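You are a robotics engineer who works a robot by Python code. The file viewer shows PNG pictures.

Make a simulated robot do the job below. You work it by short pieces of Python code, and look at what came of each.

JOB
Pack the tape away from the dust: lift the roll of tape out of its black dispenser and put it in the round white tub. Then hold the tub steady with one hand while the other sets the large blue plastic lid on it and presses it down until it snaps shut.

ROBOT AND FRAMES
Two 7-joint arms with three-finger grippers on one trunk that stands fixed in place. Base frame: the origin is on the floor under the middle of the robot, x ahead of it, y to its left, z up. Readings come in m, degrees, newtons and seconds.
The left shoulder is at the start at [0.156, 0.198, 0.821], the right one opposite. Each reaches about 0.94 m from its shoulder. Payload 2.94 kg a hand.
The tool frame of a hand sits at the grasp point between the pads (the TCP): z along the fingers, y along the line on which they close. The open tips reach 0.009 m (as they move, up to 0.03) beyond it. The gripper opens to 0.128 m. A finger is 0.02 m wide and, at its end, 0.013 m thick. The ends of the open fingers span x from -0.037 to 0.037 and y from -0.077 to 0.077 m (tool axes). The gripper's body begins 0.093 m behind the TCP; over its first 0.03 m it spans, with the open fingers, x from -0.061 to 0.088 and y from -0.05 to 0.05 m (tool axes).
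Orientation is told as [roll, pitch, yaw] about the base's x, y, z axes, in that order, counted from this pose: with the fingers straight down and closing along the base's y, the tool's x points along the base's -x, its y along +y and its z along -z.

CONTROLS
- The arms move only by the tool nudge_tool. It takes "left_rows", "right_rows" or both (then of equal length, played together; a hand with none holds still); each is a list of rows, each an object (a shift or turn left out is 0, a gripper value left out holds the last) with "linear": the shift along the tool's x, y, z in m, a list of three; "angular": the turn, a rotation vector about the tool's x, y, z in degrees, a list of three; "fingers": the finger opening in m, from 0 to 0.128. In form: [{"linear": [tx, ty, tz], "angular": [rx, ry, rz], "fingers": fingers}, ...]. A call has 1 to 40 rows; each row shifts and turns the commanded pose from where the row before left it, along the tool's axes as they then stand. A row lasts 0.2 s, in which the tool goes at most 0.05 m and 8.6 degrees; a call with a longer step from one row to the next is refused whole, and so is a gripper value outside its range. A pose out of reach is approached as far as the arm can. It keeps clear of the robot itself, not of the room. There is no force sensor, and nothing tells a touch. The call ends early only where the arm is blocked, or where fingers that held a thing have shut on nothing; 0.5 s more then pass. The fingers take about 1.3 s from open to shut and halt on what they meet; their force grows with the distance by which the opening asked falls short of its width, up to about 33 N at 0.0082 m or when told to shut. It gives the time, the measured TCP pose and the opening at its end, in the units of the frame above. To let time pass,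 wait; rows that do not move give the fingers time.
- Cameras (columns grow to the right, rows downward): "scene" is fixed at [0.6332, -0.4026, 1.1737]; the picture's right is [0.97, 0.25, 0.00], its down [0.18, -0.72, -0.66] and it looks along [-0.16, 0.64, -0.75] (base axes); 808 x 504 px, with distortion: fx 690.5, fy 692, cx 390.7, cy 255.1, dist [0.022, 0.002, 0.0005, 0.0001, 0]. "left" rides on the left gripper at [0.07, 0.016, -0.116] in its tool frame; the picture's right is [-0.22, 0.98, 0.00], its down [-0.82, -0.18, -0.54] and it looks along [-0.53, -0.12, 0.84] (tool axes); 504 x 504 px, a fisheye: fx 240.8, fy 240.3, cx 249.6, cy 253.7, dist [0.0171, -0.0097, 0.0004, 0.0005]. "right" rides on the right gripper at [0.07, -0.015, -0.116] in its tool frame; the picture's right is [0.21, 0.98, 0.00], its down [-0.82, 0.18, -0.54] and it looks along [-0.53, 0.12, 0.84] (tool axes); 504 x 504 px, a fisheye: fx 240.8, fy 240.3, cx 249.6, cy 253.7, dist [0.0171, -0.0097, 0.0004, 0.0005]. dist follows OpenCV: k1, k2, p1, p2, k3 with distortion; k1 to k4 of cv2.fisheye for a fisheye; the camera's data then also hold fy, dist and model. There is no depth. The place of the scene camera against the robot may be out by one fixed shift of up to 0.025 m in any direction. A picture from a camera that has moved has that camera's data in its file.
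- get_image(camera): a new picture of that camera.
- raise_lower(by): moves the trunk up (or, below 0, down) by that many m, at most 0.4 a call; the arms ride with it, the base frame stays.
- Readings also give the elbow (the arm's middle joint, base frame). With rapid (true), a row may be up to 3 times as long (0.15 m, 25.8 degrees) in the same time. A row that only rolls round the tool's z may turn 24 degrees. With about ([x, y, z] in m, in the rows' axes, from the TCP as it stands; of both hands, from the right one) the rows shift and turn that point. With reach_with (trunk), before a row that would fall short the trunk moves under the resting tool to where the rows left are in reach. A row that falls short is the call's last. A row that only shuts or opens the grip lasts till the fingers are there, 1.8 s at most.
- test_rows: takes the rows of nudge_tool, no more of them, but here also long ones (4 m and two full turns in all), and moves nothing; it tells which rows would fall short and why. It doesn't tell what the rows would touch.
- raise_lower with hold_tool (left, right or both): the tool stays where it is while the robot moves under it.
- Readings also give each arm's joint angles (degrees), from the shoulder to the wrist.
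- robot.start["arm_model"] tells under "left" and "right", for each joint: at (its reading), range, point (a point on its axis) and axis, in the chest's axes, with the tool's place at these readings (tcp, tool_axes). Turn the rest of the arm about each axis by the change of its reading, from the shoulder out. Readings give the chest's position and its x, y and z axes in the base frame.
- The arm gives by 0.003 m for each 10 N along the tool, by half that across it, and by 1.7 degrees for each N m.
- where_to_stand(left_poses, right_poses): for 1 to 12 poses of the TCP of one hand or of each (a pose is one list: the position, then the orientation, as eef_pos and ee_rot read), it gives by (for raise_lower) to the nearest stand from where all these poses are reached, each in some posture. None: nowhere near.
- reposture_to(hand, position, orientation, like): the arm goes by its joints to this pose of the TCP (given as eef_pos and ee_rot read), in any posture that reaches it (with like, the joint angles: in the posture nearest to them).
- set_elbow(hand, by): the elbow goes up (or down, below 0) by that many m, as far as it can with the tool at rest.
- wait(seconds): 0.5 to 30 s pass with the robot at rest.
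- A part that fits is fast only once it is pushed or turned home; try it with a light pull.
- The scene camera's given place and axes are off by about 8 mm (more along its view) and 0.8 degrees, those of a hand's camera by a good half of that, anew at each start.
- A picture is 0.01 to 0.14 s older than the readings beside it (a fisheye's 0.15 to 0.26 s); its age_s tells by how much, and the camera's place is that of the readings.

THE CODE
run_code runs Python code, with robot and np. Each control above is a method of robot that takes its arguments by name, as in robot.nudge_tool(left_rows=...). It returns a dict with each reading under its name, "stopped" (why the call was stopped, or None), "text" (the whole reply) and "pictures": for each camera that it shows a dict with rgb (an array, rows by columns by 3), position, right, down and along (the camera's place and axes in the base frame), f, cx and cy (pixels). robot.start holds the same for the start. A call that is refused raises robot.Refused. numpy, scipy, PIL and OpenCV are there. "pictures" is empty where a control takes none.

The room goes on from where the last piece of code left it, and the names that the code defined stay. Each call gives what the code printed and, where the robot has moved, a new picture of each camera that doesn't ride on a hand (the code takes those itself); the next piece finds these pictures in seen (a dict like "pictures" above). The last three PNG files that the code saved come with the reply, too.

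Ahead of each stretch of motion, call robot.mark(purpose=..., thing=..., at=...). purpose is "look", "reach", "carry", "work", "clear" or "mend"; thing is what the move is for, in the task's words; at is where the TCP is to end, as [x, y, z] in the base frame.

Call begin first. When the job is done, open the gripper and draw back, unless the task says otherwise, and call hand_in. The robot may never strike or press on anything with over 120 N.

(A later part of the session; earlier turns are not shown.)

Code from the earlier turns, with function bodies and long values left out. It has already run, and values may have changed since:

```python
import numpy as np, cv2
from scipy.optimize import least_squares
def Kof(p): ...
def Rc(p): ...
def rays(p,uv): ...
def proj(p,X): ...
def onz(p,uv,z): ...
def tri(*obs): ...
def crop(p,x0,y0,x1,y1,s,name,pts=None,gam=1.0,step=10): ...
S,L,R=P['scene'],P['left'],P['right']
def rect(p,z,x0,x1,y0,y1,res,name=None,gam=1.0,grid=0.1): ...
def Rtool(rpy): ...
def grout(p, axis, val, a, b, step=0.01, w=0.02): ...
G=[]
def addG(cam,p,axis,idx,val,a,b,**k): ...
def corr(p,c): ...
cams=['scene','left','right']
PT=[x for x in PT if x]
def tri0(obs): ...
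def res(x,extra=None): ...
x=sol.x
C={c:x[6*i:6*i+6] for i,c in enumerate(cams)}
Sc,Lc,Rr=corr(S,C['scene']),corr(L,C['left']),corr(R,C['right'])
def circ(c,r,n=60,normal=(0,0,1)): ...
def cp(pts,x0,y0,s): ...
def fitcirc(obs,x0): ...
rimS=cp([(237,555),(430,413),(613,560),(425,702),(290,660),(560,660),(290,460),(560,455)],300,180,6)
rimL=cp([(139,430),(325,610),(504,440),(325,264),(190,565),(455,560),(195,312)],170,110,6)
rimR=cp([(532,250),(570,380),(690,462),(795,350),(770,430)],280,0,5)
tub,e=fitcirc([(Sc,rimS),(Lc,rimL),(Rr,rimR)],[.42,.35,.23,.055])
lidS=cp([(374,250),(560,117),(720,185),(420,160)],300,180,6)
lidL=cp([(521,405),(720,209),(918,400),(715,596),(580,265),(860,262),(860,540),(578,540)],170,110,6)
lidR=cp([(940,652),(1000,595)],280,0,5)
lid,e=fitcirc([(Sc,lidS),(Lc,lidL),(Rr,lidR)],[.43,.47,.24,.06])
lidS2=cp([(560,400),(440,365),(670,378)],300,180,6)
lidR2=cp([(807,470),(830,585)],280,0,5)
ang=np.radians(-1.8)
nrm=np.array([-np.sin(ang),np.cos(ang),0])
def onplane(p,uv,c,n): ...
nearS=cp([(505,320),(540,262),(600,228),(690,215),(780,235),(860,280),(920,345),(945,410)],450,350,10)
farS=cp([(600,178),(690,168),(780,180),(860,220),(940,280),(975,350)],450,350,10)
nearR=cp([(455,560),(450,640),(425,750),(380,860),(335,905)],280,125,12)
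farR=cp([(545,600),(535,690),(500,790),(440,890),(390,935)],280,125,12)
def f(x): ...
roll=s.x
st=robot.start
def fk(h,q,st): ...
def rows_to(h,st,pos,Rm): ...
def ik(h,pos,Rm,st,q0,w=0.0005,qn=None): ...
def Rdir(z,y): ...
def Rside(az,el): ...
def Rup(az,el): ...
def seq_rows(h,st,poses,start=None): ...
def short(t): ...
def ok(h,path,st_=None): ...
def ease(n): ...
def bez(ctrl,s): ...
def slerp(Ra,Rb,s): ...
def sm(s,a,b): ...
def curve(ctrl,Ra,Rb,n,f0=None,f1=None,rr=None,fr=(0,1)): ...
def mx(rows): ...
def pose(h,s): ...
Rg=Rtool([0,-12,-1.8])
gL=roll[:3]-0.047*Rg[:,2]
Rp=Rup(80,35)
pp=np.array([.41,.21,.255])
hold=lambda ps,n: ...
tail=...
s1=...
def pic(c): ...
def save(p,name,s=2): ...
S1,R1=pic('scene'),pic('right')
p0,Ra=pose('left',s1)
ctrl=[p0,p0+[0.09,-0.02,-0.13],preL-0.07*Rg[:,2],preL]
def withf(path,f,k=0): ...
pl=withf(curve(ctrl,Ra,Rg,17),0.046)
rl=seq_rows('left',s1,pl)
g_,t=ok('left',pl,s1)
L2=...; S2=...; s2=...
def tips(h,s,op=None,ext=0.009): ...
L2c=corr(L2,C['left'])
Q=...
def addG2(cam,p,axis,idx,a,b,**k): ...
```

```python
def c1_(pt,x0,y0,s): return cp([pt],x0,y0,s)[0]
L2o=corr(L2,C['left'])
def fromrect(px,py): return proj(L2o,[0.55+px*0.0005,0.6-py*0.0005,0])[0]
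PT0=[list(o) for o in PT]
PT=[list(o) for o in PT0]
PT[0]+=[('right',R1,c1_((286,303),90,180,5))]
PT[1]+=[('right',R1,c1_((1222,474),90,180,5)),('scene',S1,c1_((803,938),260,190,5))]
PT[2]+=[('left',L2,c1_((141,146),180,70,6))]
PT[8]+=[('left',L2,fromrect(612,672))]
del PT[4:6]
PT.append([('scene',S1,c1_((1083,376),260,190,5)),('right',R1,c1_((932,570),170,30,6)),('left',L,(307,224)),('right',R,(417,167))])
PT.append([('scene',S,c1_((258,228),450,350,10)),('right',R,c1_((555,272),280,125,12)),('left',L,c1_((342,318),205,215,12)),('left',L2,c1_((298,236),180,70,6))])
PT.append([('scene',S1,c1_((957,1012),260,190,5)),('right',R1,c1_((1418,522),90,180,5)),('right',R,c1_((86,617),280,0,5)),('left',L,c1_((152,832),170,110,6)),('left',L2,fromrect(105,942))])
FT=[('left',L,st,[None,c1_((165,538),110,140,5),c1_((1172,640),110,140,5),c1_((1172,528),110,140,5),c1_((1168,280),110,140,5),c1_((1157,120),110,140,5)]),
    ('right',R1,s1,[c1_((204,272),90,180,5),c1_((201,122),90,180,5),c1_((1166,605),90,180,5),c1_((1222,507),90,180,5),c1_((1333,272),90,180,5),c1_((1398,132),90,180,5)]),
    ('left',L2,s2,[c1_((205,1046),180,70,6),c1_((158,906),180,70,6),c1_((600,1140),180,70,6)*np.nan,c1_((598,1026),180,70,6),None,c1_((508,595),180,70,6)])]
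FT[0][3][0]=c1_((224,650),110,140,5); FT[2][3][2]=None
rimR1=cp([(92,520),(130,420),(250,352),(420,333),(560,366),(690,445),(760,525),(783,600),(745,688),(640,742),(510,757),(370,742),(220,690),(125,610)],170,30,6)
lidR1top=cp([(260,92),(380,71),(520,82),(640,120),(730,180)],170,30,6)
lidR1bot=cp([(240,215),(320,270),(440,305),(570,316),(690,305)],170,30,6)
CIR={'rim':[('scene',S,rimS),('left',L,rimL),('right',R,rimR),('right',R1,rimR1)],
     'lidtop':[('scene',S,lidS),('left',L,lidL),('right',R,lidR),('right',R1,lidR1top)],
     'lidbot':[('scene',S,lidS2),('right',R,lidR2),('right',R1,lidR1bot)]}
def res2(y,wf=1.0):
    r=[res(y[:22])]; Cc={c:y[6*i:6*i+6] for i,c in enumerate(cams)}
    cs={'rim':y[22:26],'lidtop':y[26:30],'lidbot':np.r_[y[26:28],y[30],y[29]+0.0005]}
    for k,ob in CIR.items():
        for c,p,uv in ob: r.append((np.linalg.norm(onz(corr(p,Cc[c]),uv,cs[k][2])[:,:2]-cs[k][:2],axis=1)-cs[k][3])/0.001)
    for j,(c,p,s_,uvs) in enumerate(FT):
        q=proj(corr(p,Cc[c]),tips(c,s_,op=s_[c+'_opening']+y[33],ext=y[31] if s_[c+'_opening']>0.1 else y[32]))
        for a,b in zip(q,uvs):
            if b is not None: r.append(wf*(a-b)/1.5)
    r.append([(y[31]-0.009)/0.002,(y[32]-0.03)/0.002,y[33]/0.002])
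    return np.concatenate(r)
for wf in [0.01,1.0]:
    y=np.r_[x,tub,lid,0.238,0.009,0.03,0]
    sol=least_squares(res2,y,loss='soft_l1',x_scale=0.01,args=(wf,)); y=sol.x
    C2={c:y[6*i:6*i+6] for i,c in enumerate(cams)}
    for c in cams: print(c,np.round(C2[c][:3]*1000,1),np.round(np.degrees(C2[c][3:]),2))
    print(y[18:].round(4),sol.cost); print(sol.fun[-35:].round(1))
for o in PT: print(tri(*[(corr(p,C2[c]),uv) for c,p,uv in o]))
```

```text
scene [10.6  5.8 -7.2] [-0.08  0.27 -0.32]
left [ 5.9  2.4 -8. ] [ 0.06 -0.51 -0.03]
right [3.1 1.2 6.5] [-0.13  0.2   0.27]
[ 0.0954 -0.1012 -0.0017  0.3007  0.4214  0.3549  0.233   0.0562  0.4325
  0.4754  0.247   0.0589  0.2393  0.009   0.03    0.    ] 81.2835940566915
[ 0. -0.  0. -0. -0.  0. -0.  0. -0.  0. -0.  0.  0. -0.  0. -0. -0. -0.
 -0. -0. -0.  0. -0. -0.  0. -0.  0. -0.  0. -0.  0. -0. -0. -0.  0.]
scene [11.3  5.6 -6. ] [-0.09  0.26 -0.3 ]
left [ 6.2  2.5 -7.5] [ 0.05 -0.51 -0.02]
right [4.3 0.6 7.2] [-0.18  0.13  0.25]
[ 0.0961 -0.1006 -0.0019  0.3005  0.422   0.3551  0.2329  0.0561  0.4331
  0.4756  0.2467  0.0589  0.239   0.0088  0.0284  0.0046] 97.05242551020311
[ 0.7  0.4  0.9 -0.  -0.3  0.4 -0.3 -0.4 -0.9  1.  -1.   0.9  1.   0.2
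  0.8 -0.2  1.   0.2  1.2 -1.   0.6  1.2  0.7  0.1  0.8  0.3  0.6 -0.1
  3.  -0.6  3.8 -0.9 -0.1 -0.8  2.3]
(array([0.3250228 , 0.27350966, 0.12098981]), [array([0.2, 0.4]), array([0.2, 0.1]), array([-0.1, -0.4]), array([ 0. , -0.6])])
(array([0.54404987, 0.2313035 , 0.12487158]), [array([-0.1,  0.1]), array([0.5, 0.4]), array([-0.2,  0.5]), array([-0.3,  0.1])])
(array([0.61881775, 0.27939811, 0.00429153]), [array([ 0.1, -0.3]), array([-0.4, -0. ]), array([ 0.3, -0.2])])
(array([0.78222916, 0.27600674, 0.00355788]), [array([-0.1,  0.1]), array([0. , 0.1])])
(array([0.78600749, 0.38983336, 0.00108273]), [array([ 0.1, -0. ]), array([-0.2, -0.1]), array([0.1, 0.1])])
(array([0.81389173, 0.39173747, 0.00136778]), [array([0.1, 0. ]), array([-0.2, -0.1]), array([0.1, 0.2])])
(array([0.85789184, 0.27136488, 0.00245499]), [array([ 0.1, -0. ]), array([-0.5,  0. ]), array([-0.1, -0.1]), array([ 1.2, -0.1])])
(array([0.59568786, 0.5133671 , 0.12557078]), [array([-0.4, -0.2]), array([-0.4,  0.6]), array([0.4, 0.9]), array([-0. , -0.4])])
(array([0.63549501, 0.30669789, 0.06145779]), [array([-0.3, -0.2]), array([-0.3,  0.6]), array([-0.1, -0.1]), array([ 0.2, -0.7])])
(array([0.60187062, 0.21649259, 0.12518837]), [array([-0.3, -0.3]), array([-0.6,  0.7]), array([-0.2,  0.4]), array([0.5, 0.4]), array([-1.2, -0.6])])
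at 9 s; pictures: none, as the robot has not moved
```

```python
C=C2; Y=y.copy(); x=y[:22]; tub=y[22:26]; lid=y[26:30]
cc=lambda c,p: corr(p,C[c])
Sc,Lc,Rr,L2c,R1c=cc('scene',S),cc('left',L),cc('right',R),cc('left',L2),cc('right',R1)
nearL2=cp([(352,660),(372,770),(400,880),(432,975)],180,70,6); farL2=cp([(437,643),(462,760),(485,870),(502,962)],180,70,6)
axS=cp([(722,420),(728,380)],450,350,10); axL2=cp([(312,775),(345,768)],180,70,6)
def f(v):
    c=v[:3]; n=np.array([-np.sin(v[5]),np.cos(v[5]),0]); r=[]
    for p,uv,s in [(Sc,nearS,-1),(Sc,farS,1),(Rr,nearR,-1),(Rr,farR,1),(L2c,nearL2,-1),(L2c,farL2,1)]:
        t=np.linspace(-0.2,np.pi+0.2,3000); a=np.cross(n,[0,0,1.])
        q=proj(p,c+s*n*v[4]/2+v[3]*(np.outer(np.cos(t),a)+np.outer(np.sin(t),[0,0,1])))
        for u in uv:
            i=min(np.linalg.norm(q-u,axis=1).argmin(),2998); d=q[i+1]-q[i]; d/=np.linalg.norm(d); r.append(d[0]*(u-q[i])[1]-d[1]*(u-q[i])[0])
    for p,uv in [(Sc,axS),(L2c,axL2)]:
        q=proj(p,[c-0.025*n,c]); d=q[1]-q[0]; d/=np.linalg.norm(d)
        for u in uv: r.append(0.5*(d[0]*(u-q[0])[1]-d[1]*(u-q[0])[0]))
    return np.array(r)
s=least_squares(f,np.r_[roll+[.003,.004,0,0,0],ang],x_scale=0.01,diff_step=1e-3,loss='soft_l1'); roll2=s.x; print(roll2.round(4),np.degrees(roll2[5]),s.fun.round(1))
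nrm=np.array([-np.sin(roll2[5]),np.cos(roll2[5]),0])
print('wall top near edge',onplane(Sc,cp([(340,395),(450,402),(560,403),(690,420),(760,435),(860,465),(980,545)],450,350,10),roll2[:3]-0.0245*nrm,nrm).round(3))
Q=[circ(roll2[:3]+k*nrm*roll2[4]/2,roll2[3],60,nrm) for k in(-1,1)]+[roll2[:3]+np.outer(np.linspace(-.025,.025,11),nrm),tips('left',s2,op=0.05,ext=0.029)]
crop(L2c,180,70,320,260,5,'a.png',Q,gam=.6); crop(cc('scene',S2),450,320,570,430,8,'b.png',Q,gam=0.6)
```

```text
[ 0.7253  0.3035  0.0679  0.0403  0.0132 -0.0618] -3.5434026467570683 [ 0.9 -0.2  0.4  1.1  0.8 -0.1 -1.3 -0.7 -0.2 -0.2 -0.  -0.8 -0.4  1.1
 -1.  -1.2 -0.9 -0.2 -0.1  1.   0.8  0.4 -0.   0.6 -0.1  0.1  0.8  0.
 -0.6  0.1  0.4 -0.2  0.2  0.1  0.7  0.7]
wall top near edge [[0.657 0.283 0.048]
 [0.677 0.282 0.056]
 [0.696 0.281 0.066]
 [0.719 0.279 0.072]
 [0.731 0.279 0.074]
 [0.75  0.277 0.073]
 [0.774 0.276 0.058]]
at 9 s; pictures: a.png, b.png
```

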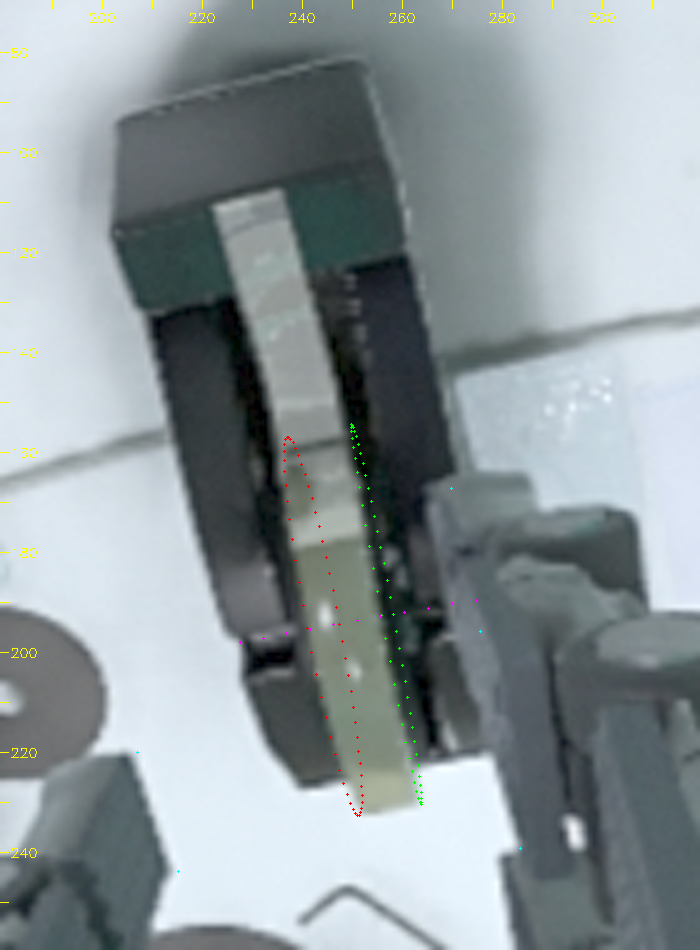

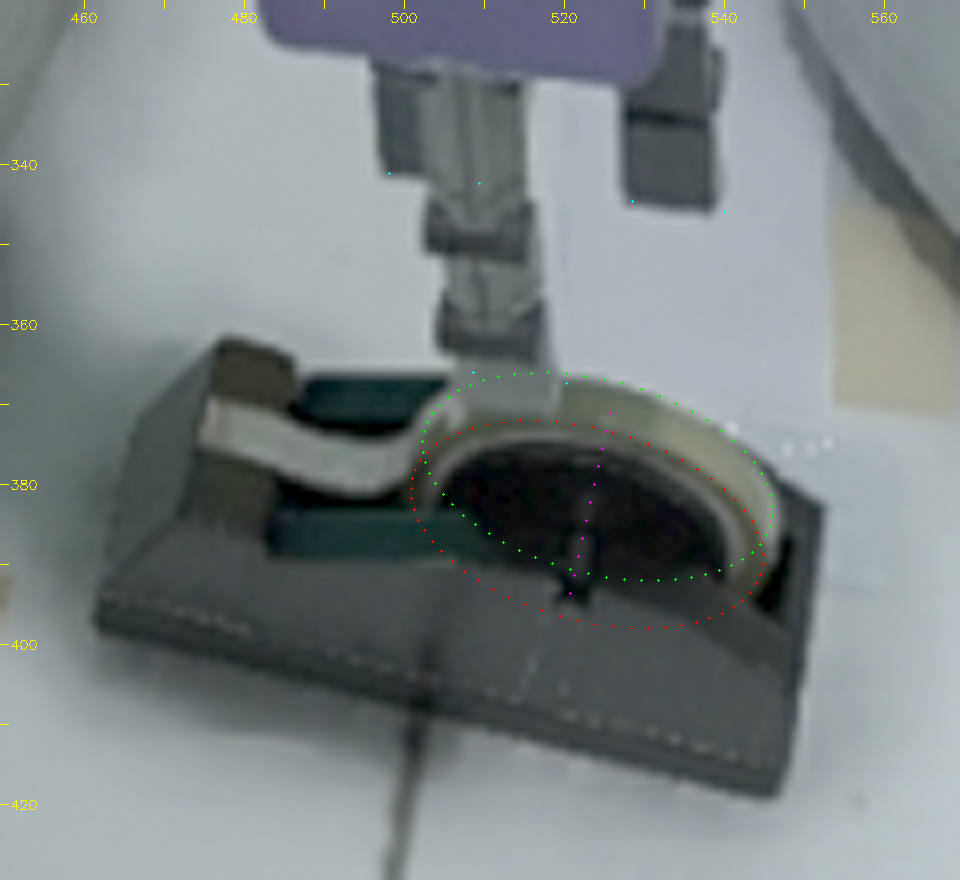

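```python
Rg=Rtool([0,-12,-2.3]); gL=np.array([0.7172,0.3038,0.1105])
p0,Ra=pose('left',s2)
pl=curve([p0,gL],Ra,Rg,7)
g_,t=ok('left',pl,s2); print(t)
robot.mark(purpose='reach',thing='roll of tape',at=gL.tolist())
s3=robot.nudge_tool(left_rows=seq_rows('left',s2,pl)); print(s3['text'])
S3,L3=pic('scene'),pic('left')
Q=[circ(roll2[:3]+k*nrm*roll2[4]/2,roll2[3],60,nrm) for k in(-1,1)]+[tips('left',s3,op=0.05,ext=0.029)]
crop(cc('left',L3),140,60,360,340,4,'a.png',Q,gam=.6); crop(cc('scene',S3),450,310,570,430,8,'b.png',gam=0.6)
```

```text
every row is in reach
clock: 11.1
left_eef_pos: [0.7176, 0.303, 0.1088]
left_ee_rot: [0.1, -12.0, -2.2]
left_opening: 0.0455
left_joint angles: [73.9, 37.4, -30.1, 39.5, 46.4, -46.9, 6.7]
left_elbow: [0.3901, 0.3223, 0.5331]
right_eef_pos: [0.4119, 0.2105, 0.2538]
right_ee_rot: [0.3, 54.9, -99.6]
right_opening: 0.1279
right_joint angles: [51.1, 24.4, -52.0, 97.8, -144.0, 32.5, -28.3]
right_elbow: [0.2324, -0.2802, 0.4556]
left joints allow a turn about the tool's z of: [190.0, -200.0]
trunk travel left (down, up): [-0.036, 0.511]
chest position: [0.1484, -0.0008, 0.8271]
chest axes: [[0.6756, 0.0, -0.7373], [0.0, 1.0, 0.0], [0.7373, 0.0, 0.6756]]
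at 11 s; pictures: scene, a.png, b.png
```

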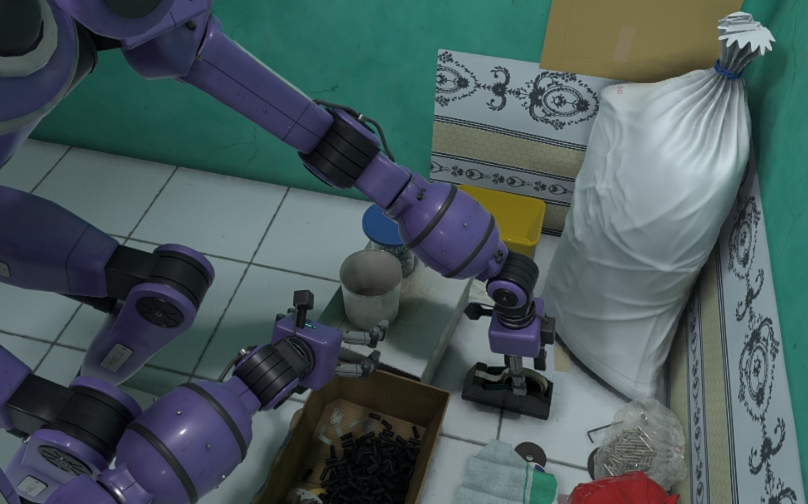

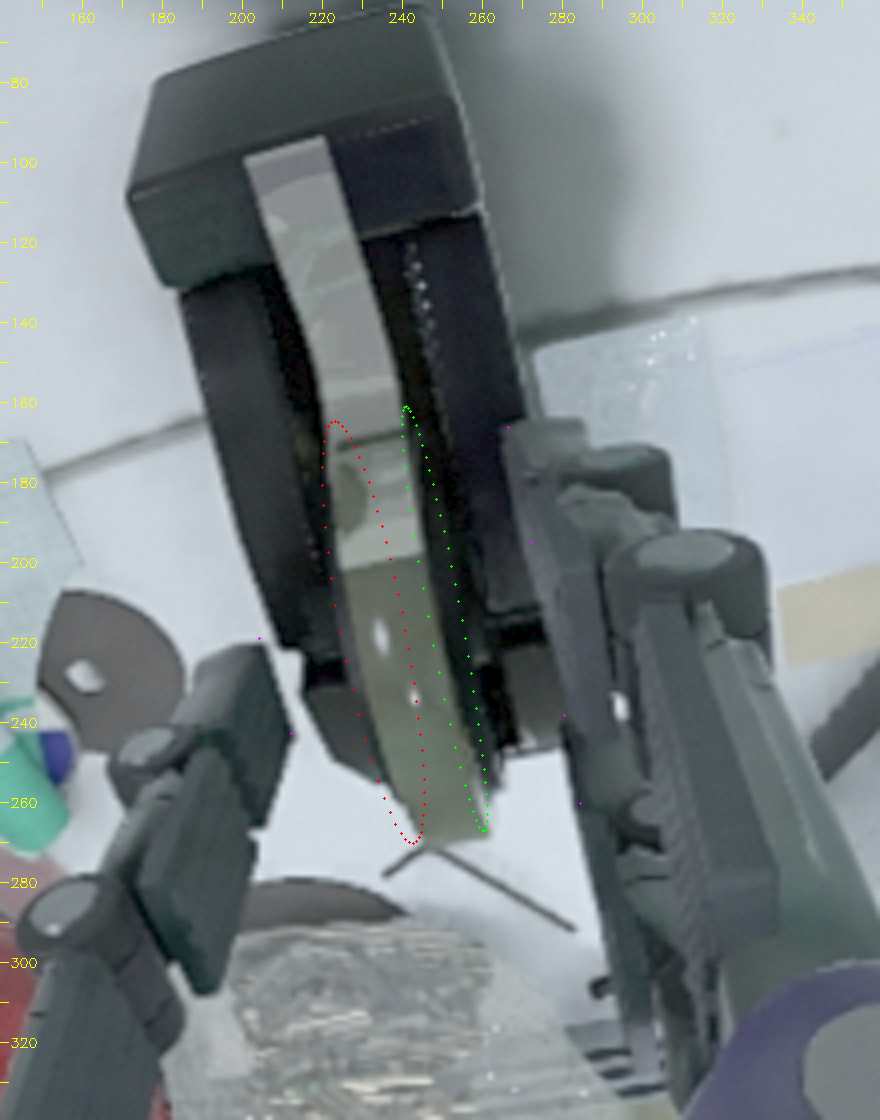

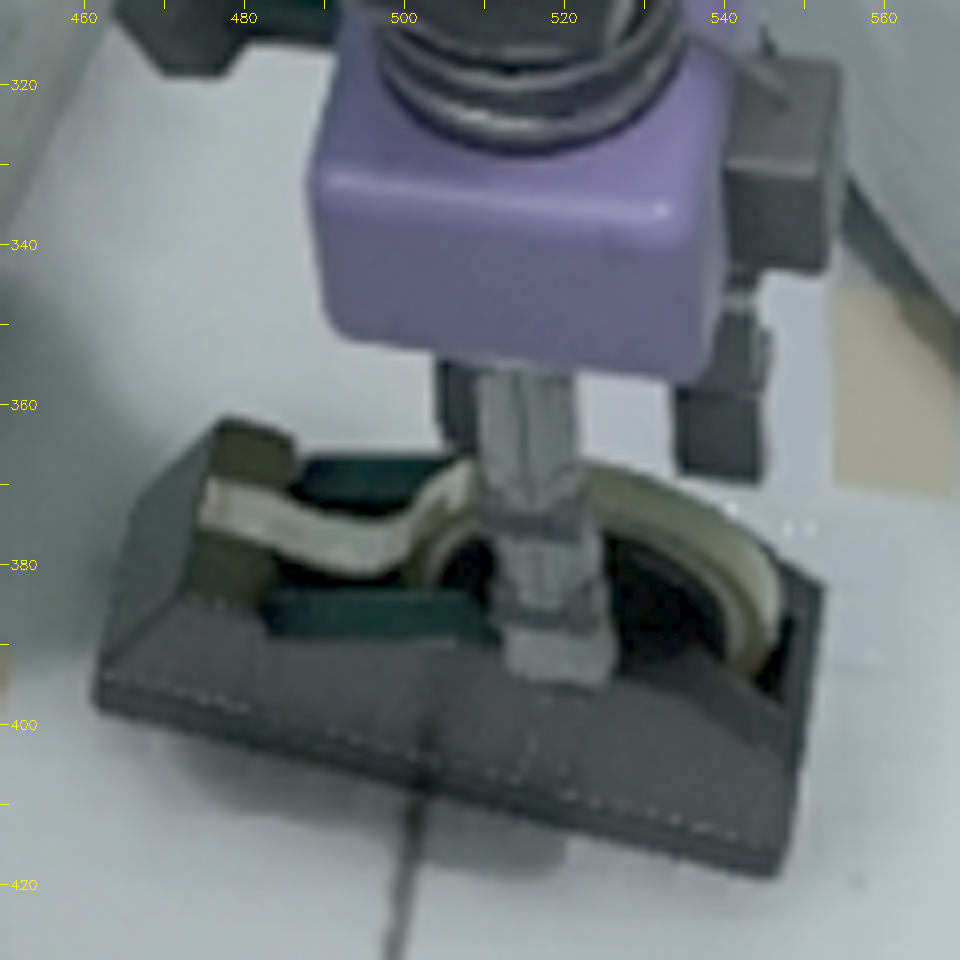

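```python
s4=robot.nudge_tool(left_rows=[{'fingers':0.0}]); print(s4['text'])
S4,L4=pic('scene'),pic('left')
crop(cc('left',L4),140,60,360,340,4,'a.png',gam=.6); crop(cc('scene',S4),450,310,570,430,8,'b.png',gam=0.6)
```

```text
clock: 12.0
left_eef_pos: [0.7175, 0.3033, 0.109]
left_ee_rot: [0.1, -12.1, -2.2]
left_opening: 0.0192
left_joint angles: [73.9, 37.4, -30.1, 39.6, 46.4, -46.9, 6.7]
left_elbow: [0.3901, 0.3223, 0.5331]
right_eef_pos: [0.412, 0.2105, 0.2537]
right_ee_rot: [0.3, 54.9, -99.6]
right_opening: 0.1279
right_joint angles: [51.1, 24.4, -52.0, 97.8, -144.0, 32.5, -28.3]
right_elbow: [0.2324, -0.2802, 0.4556]
left joints allow a turn about the tool's z of: [190.0, -200.0]
trunk travel left (down, up): [-0.036, 0.511]
chest position: [0.1485, -0.0008, 0.8271]
chest axes: [[0.6756, 0.0, -0.7373], [0.0, 1.0, 0.0], [0.7373, 0.0, 0.6756]]
at 12 s; pictures: scene, a.png, b.png
```

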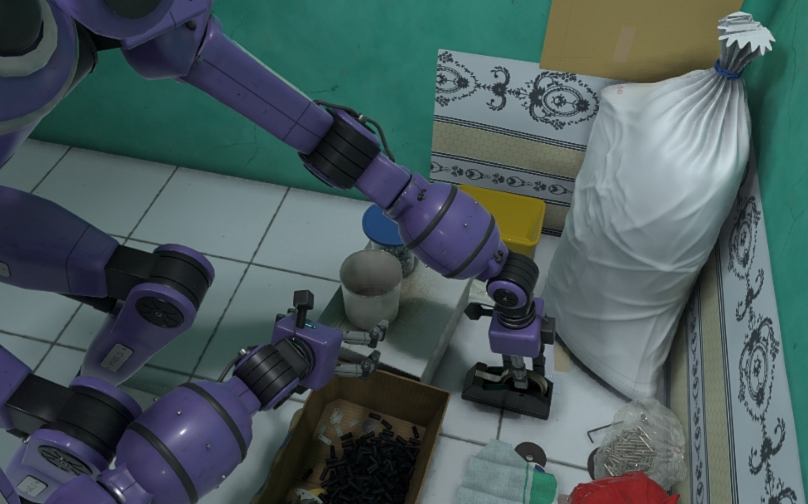

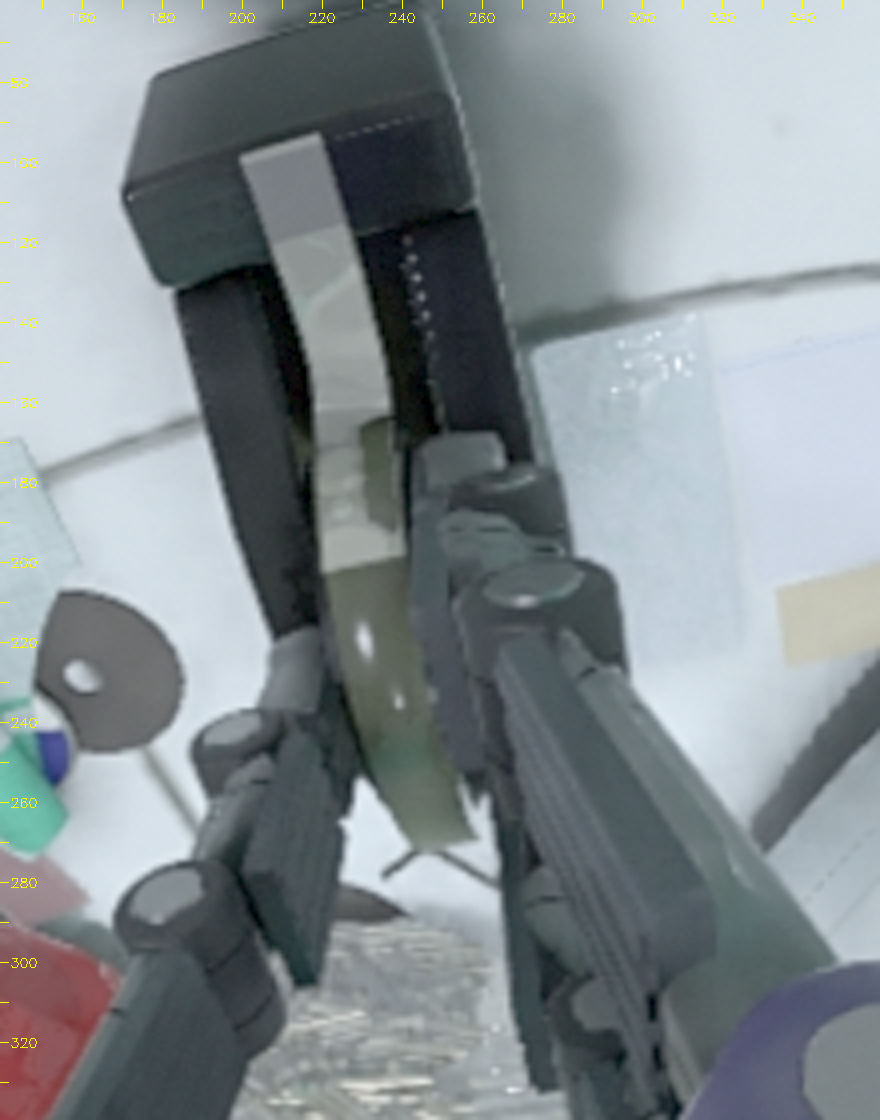

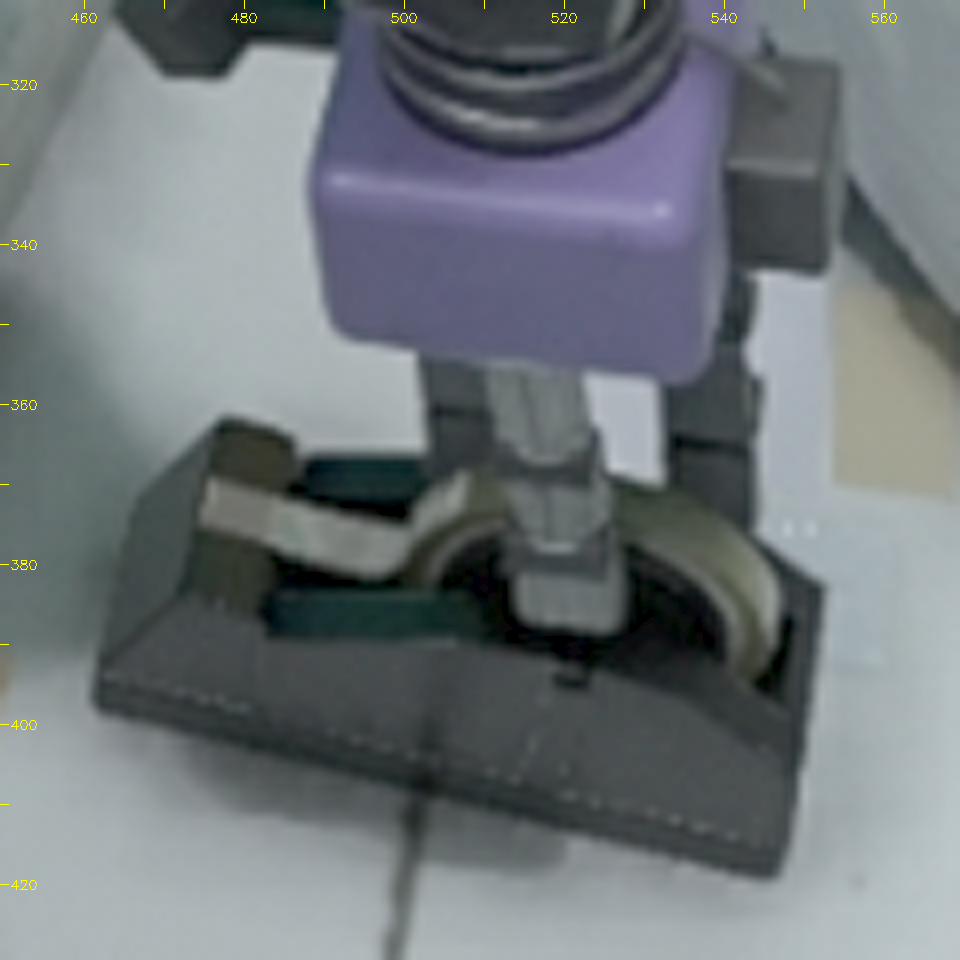

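```python
CMD={'left':None,'right':(pp.copy(),Rp.copy())}
p0,Ra=pose('left',s4)
robot.mark(purpose='carry',thing='roll of tape',at=[0.422,0.355,0.215])
s5=robot.nudge_tool(left_rows=seq_rows('left',s4,curve([p0,p0+[0,0,0.055]],Ra,Ra,7))); print(s5['text'])
S5,L5=pic('scene'),pic('left')
crop(cc('left',L5),140,60,360,340,4,'a.png',gam=.6); crop(cc('scene',S5),450,300,570,430,8,'b.png',gam=0.6)
```

```text
clock: 13.9
left_eef_pos: [0.7174, 0.3033, 0.1647]
left_ee_rot: [0.2, -12.1, -2.5]
left_opening: 0.0192
left_joint angles: [69.6, 44.8, -30.3, 58.1, 45.2, -55.9, 15.9]
left_elbow: [0.3739, 0.3707, 0.5453]
right_eef_pos: [0.412, 0.2104, 0.2538]
right_ee_rot: [0.3, 54.9, -99.5]
right_opening: 0.1279
right_joint angles: [51.1, 24.4, -52.0, 97.9, -144.0, 32.6, -28.3]
right_elbow: [0.2323, -0.2793, 0.4548]
left joints allow a turn about the tool's z of: [200.0, -220.0]
trunk travel left (down, up): [-0.036, 0.511]
chest position: [0.1485, -0.0008, 0.8267]
chest axes: [[0.6755, 0.0, -0.7373], [0.0, 1.0, 0.0], [0.7373, 0.0, 0.6755]]
at 14 s; pictures: scene, a.png, b.png
```

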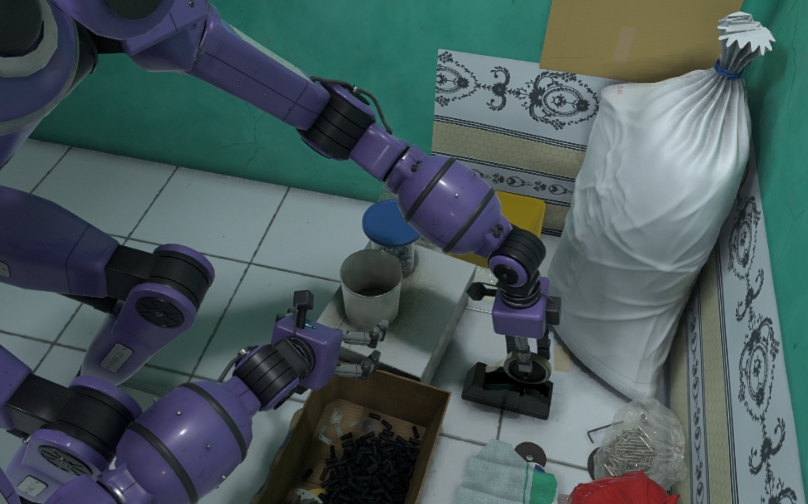

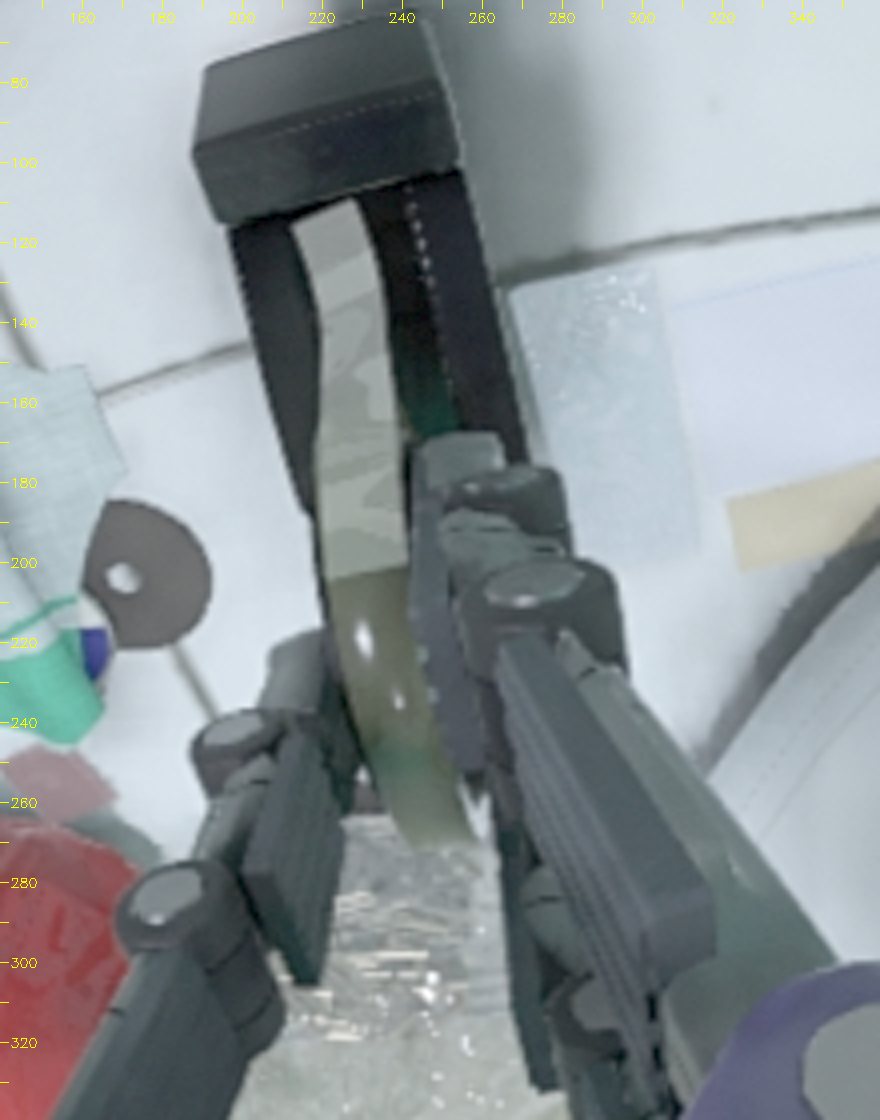

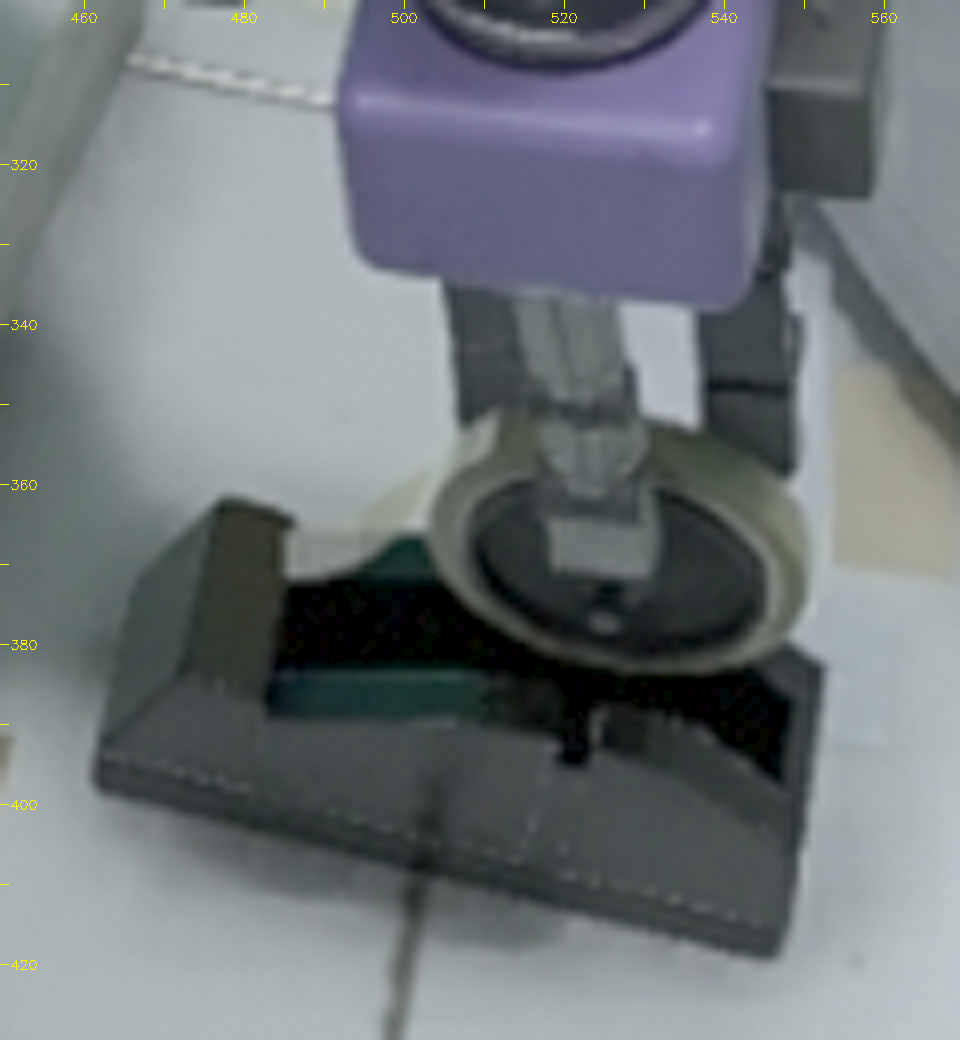

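```python
p0,Ra=pose('left',s5)
Rb=Rtool([0,-12,-10]); pb=np.array([0.432,0.354,0.365])
pl=curve([p0,p0+[0,0,0.16],[0.60,0.345,0.40],pb],Ra,Rb,17)
rl=seq_rows('left',s5,pl); g_,t=ok('left',pl,s5); print(t,mx(rl))
if g_:
    s6=robot.nudge_tool(left_rows=rl); print(s6['text'])
    S6,L6,R6=pic('scene'),pic('left'),pic('right')
    save(L6,'a.png'); crop(R6,130,0,380,230,4,'b.png',gam=.7); crop(S6,300,130,460,340,5,'c.png',gam=.7)
```

```text
every row is in reach (np.float64(0.0366), np.float64(0.66))
clock: 17.6
left_eef_pos: [0.433, 0.3525, 0.3636]
left_ee_rot: [-0.5, -12.2, -9.5]
left_opening: 0.0192
left_joint angles: [3.8, 78.8, 5.9, 130.6, 48.8, -58.2, 37.2]
left_elbow: [0.1419, 0.5578, 0.7379]
right_eef_pos: [0.412, 0.2105, 0.2537]
right_ee_rot: [0.3, 54.9, -99.6]
right_opening: 0.1279
right_joint angles: [51.1, 24.4, -52.0, 97.9, -144.0, 32.5, -28.3]
right_elbow: [0.2331, -0.2796, 0.4548]
left joints allow a turn about the tool's z of: [240.0, -200.0]
trunk travel left (down, up): [-0.036, 0.511]
chest position: [0.1485, -0.0008, 0.8268]
chest axes: [[0.6755, 0.0, -0.7373], [0.0, 1.0, 0.0], [0.7373, 0.0, 0.6755]]
at 18 s; pictures: scene, a.png, b.png, c.png
```

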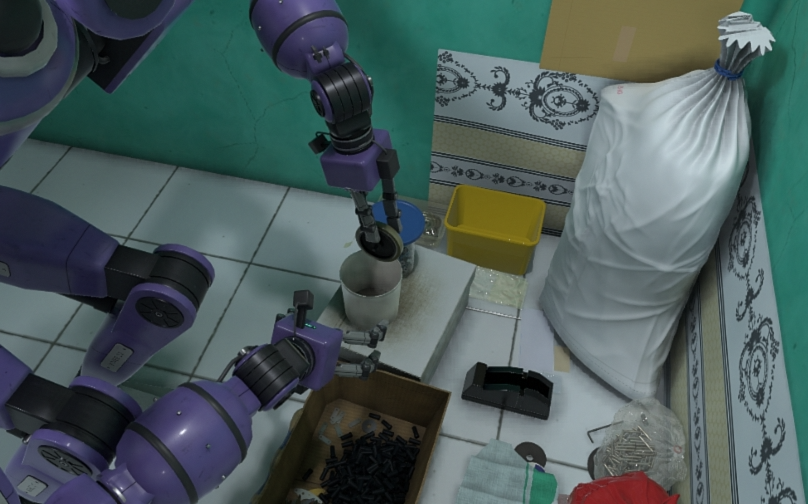

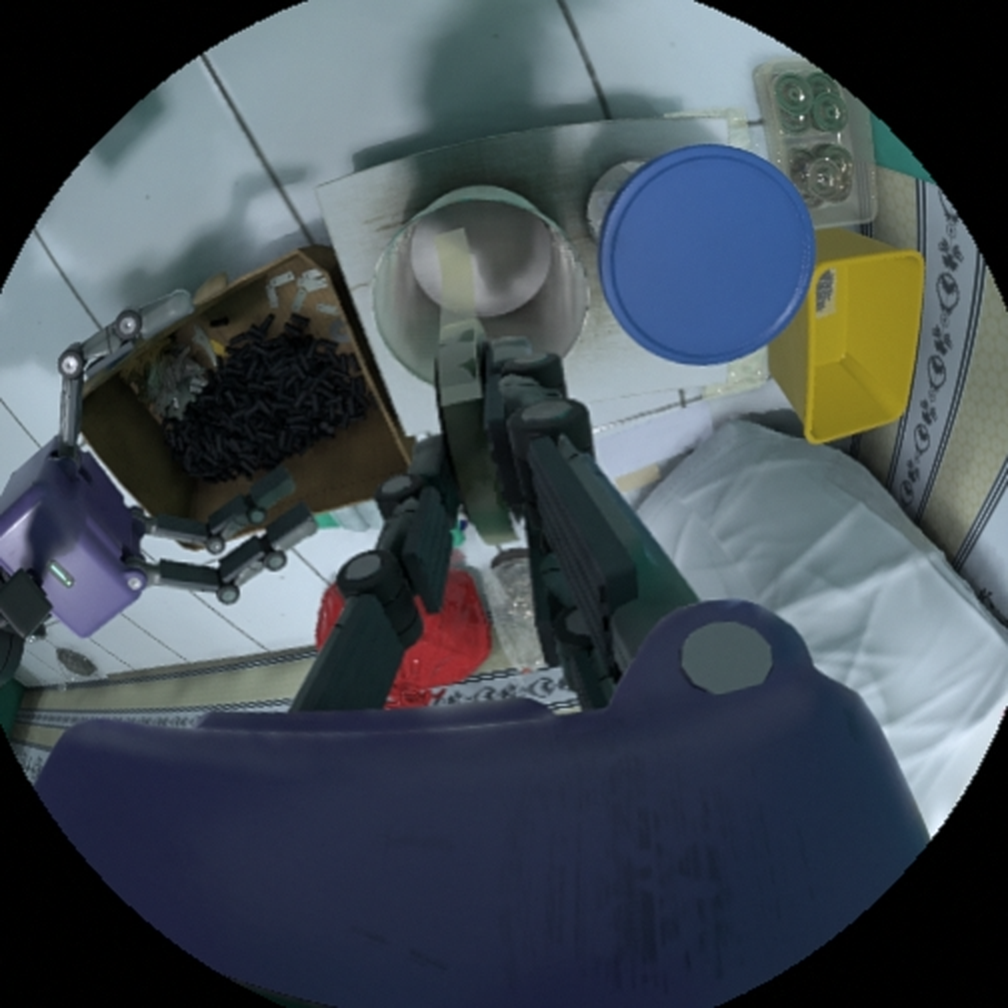

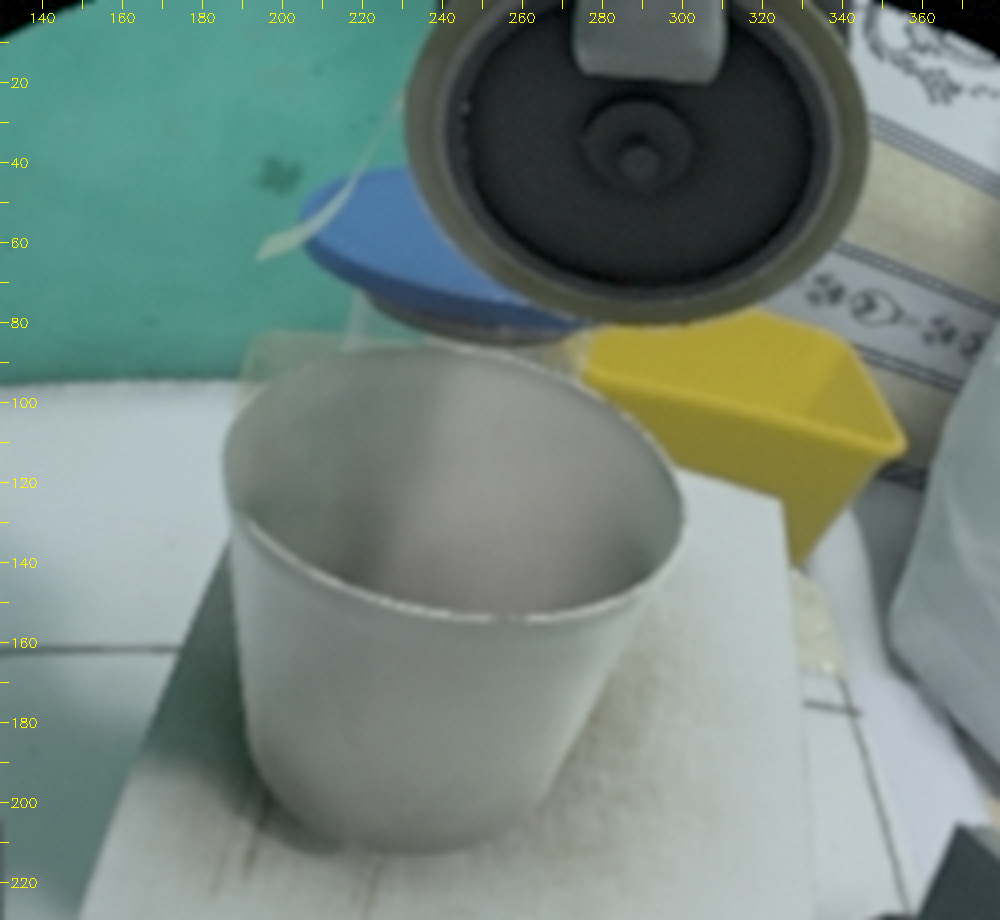

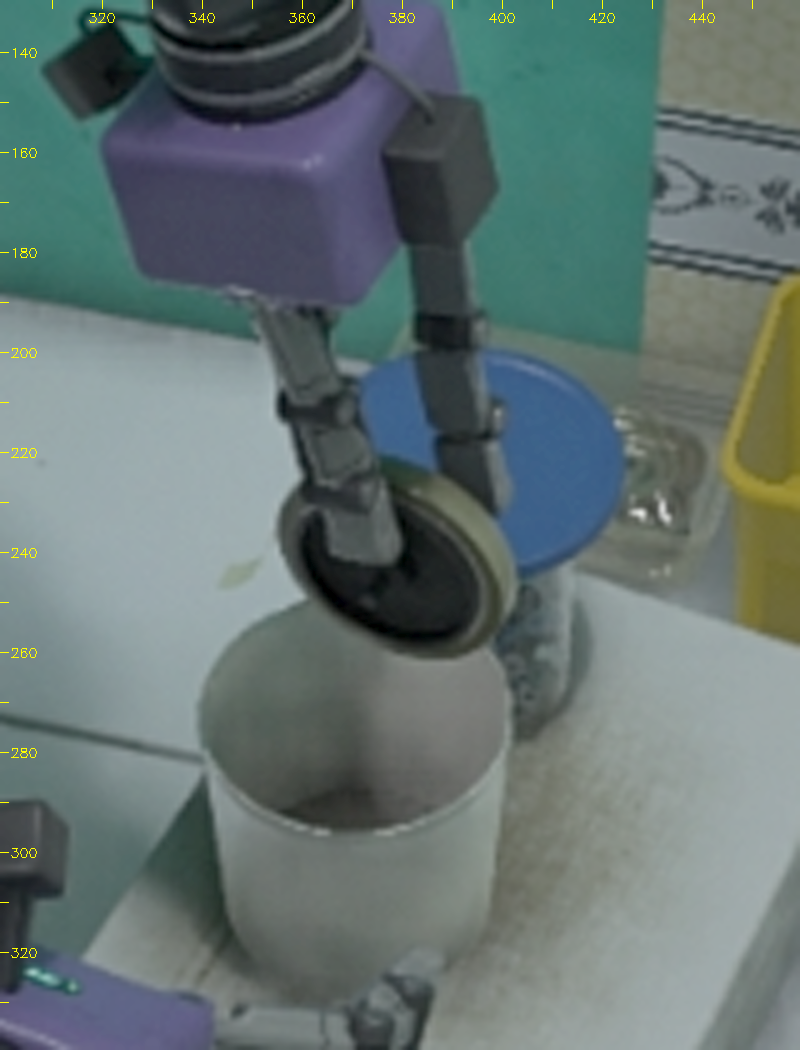

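```python
S6c,L6c,R6c=cc('scene',S6),cc('left',L6),cc('right',R6)
p0,Ra=pose('left',s6)
T=lambda X:((np.array(X)-p0)@Ra).round(4)
tl=onplane(R6c,cp([(266,250),(305,232),(345,193),(400,105)],130,0,4),p0,Ra[:,1]); print('tail',tl.round(4),T(tl))
print('tail end tri',tri((R6c,c1_((266,250),130,0,4)),(L6c,(225.5,115.5)),(S6c,c1_((225,578),300,130,5))))
e=onplane(R6c,cp([(405,130),(440,230),(530,300),(640,326),(770,300),(845,230),(870,140),(850,60)],130,0,4),p0-0.006*Ra[:,1],Ra[:,1]); E=T(e)
s=least_squares(lambda v:np.hypot(E[:,0]-v[0],E[:,2]-v[1])-v[2],[0,.044,.041]); print('roll in tool x,z,r',s.x.round(4),s.fun.round(4))
print('thumb tip',T(onplane(R6c,cp([(578,75),(720,84)],130,0,4),p0-0.022*Ra[:,1],Ra[:,1])))
X,e_=tri((R6c,c1_((640,160),130,0,4)),(S6c,c1_((365,603),300,130,5))); print('axle end',T(X),e_)
Q=[circ(tub[:3],tub[3],90),circ(lid[:3],lid[3],90),circ([*tub[:2],0.125],0.049,60)]
crop(L6c,170,60,420,210,6,'a.png',Q,gam=.7)
# knuckles of the left fingers in the tool frame
for nm,uv,xx in [('thumb distal',(198,243),0.012),('thumb prox',(181,284),0.012),('f distal',(266,180),0.039),('f prox',(273,206),0.039),('f prox outer',(294,208),0.039),('thumb prox outer',(168,290),0.012),('f base',(363,329),0.044)]:
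    print(nm,T(onplane(L6c,[uv],p0+xx*Ra[:,0],Ra[:,0])))
print('open:')
pa,Raa=pose('left',st)
for nm,uv,xx in [('thumb distal',(107,281),0.012),('thumb prox',(78,324),0.012),('f distal',(390,176),0.039),('f prox',(441,204),0.039),('f prox outer',(460,210),0.039)]:
    print(nm,((onplane(Lc,[uv],pa+xx*Raa[:,0],Raa[:,0])-pa)@Raa).round(4))
```

```text
tail [[0.3745 0.3617 0.2813]
 [0.3822 0.3604 0.2866]
 [0.3892 0.3593 0.2967]
 [0.397  0.3582 0.3176]] [[ 0.0752 -0.      0.0679]
 [ 0.0665  0.      0.0644]
 [ 0.0574  0.      0.0561]
 [ 0.0453  0.      0.0373]]
tail end tri (array([0.3734249 , 0.36542413, 0.27926864]), [array([-1. ,  0.3]), array([-0.4,  0.2]), array([ 0.5, -0.2])])
roll in tool x,z,r [0.0025 0.0424 0.0412] [-0.0001  0.0003 -0.0002 -0.0003  0.0004 -0.     -0.0001 -0.    ]
thumb tip [[ 0.0128 -0.022   0.0266]
 [-0.0092 -0.022   0.026 ]]
axle end [ 0.0028 -0.0242  0.0409] [array([-0.5, -0.5]), array([0.2, 0.2])]
thumb distal [[ 0.012  -0.0215 -0.0071]]
thumb prox [[ 0.012  -0.0226 -0.0438]]
f distal [[ 0.039   0.0234 -0.0056]]
f prox [[ 0.039   0.024  -0.0428]]
f prox outer [[ 0.039   0.0309 -0.0483]]
thumb prox outer [[ 0.012  -0.0284 -0.0468]]
f base [[ 0.044   0.0331 -0.1053]]
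open:
thumb distal [[ 0.012  -0.0761 -0.029 ]]
thumb prox [[ 0.012  -0.0771 -0.0632]]
f distal [[ 0.039   0.0784 -0.0282]]
f prox [[ 0.039   0.0806 -0.0619]]
f prox outer [[ 0.039   0.0847 -0.0679]]
at 18 s; pictures: a.png
```

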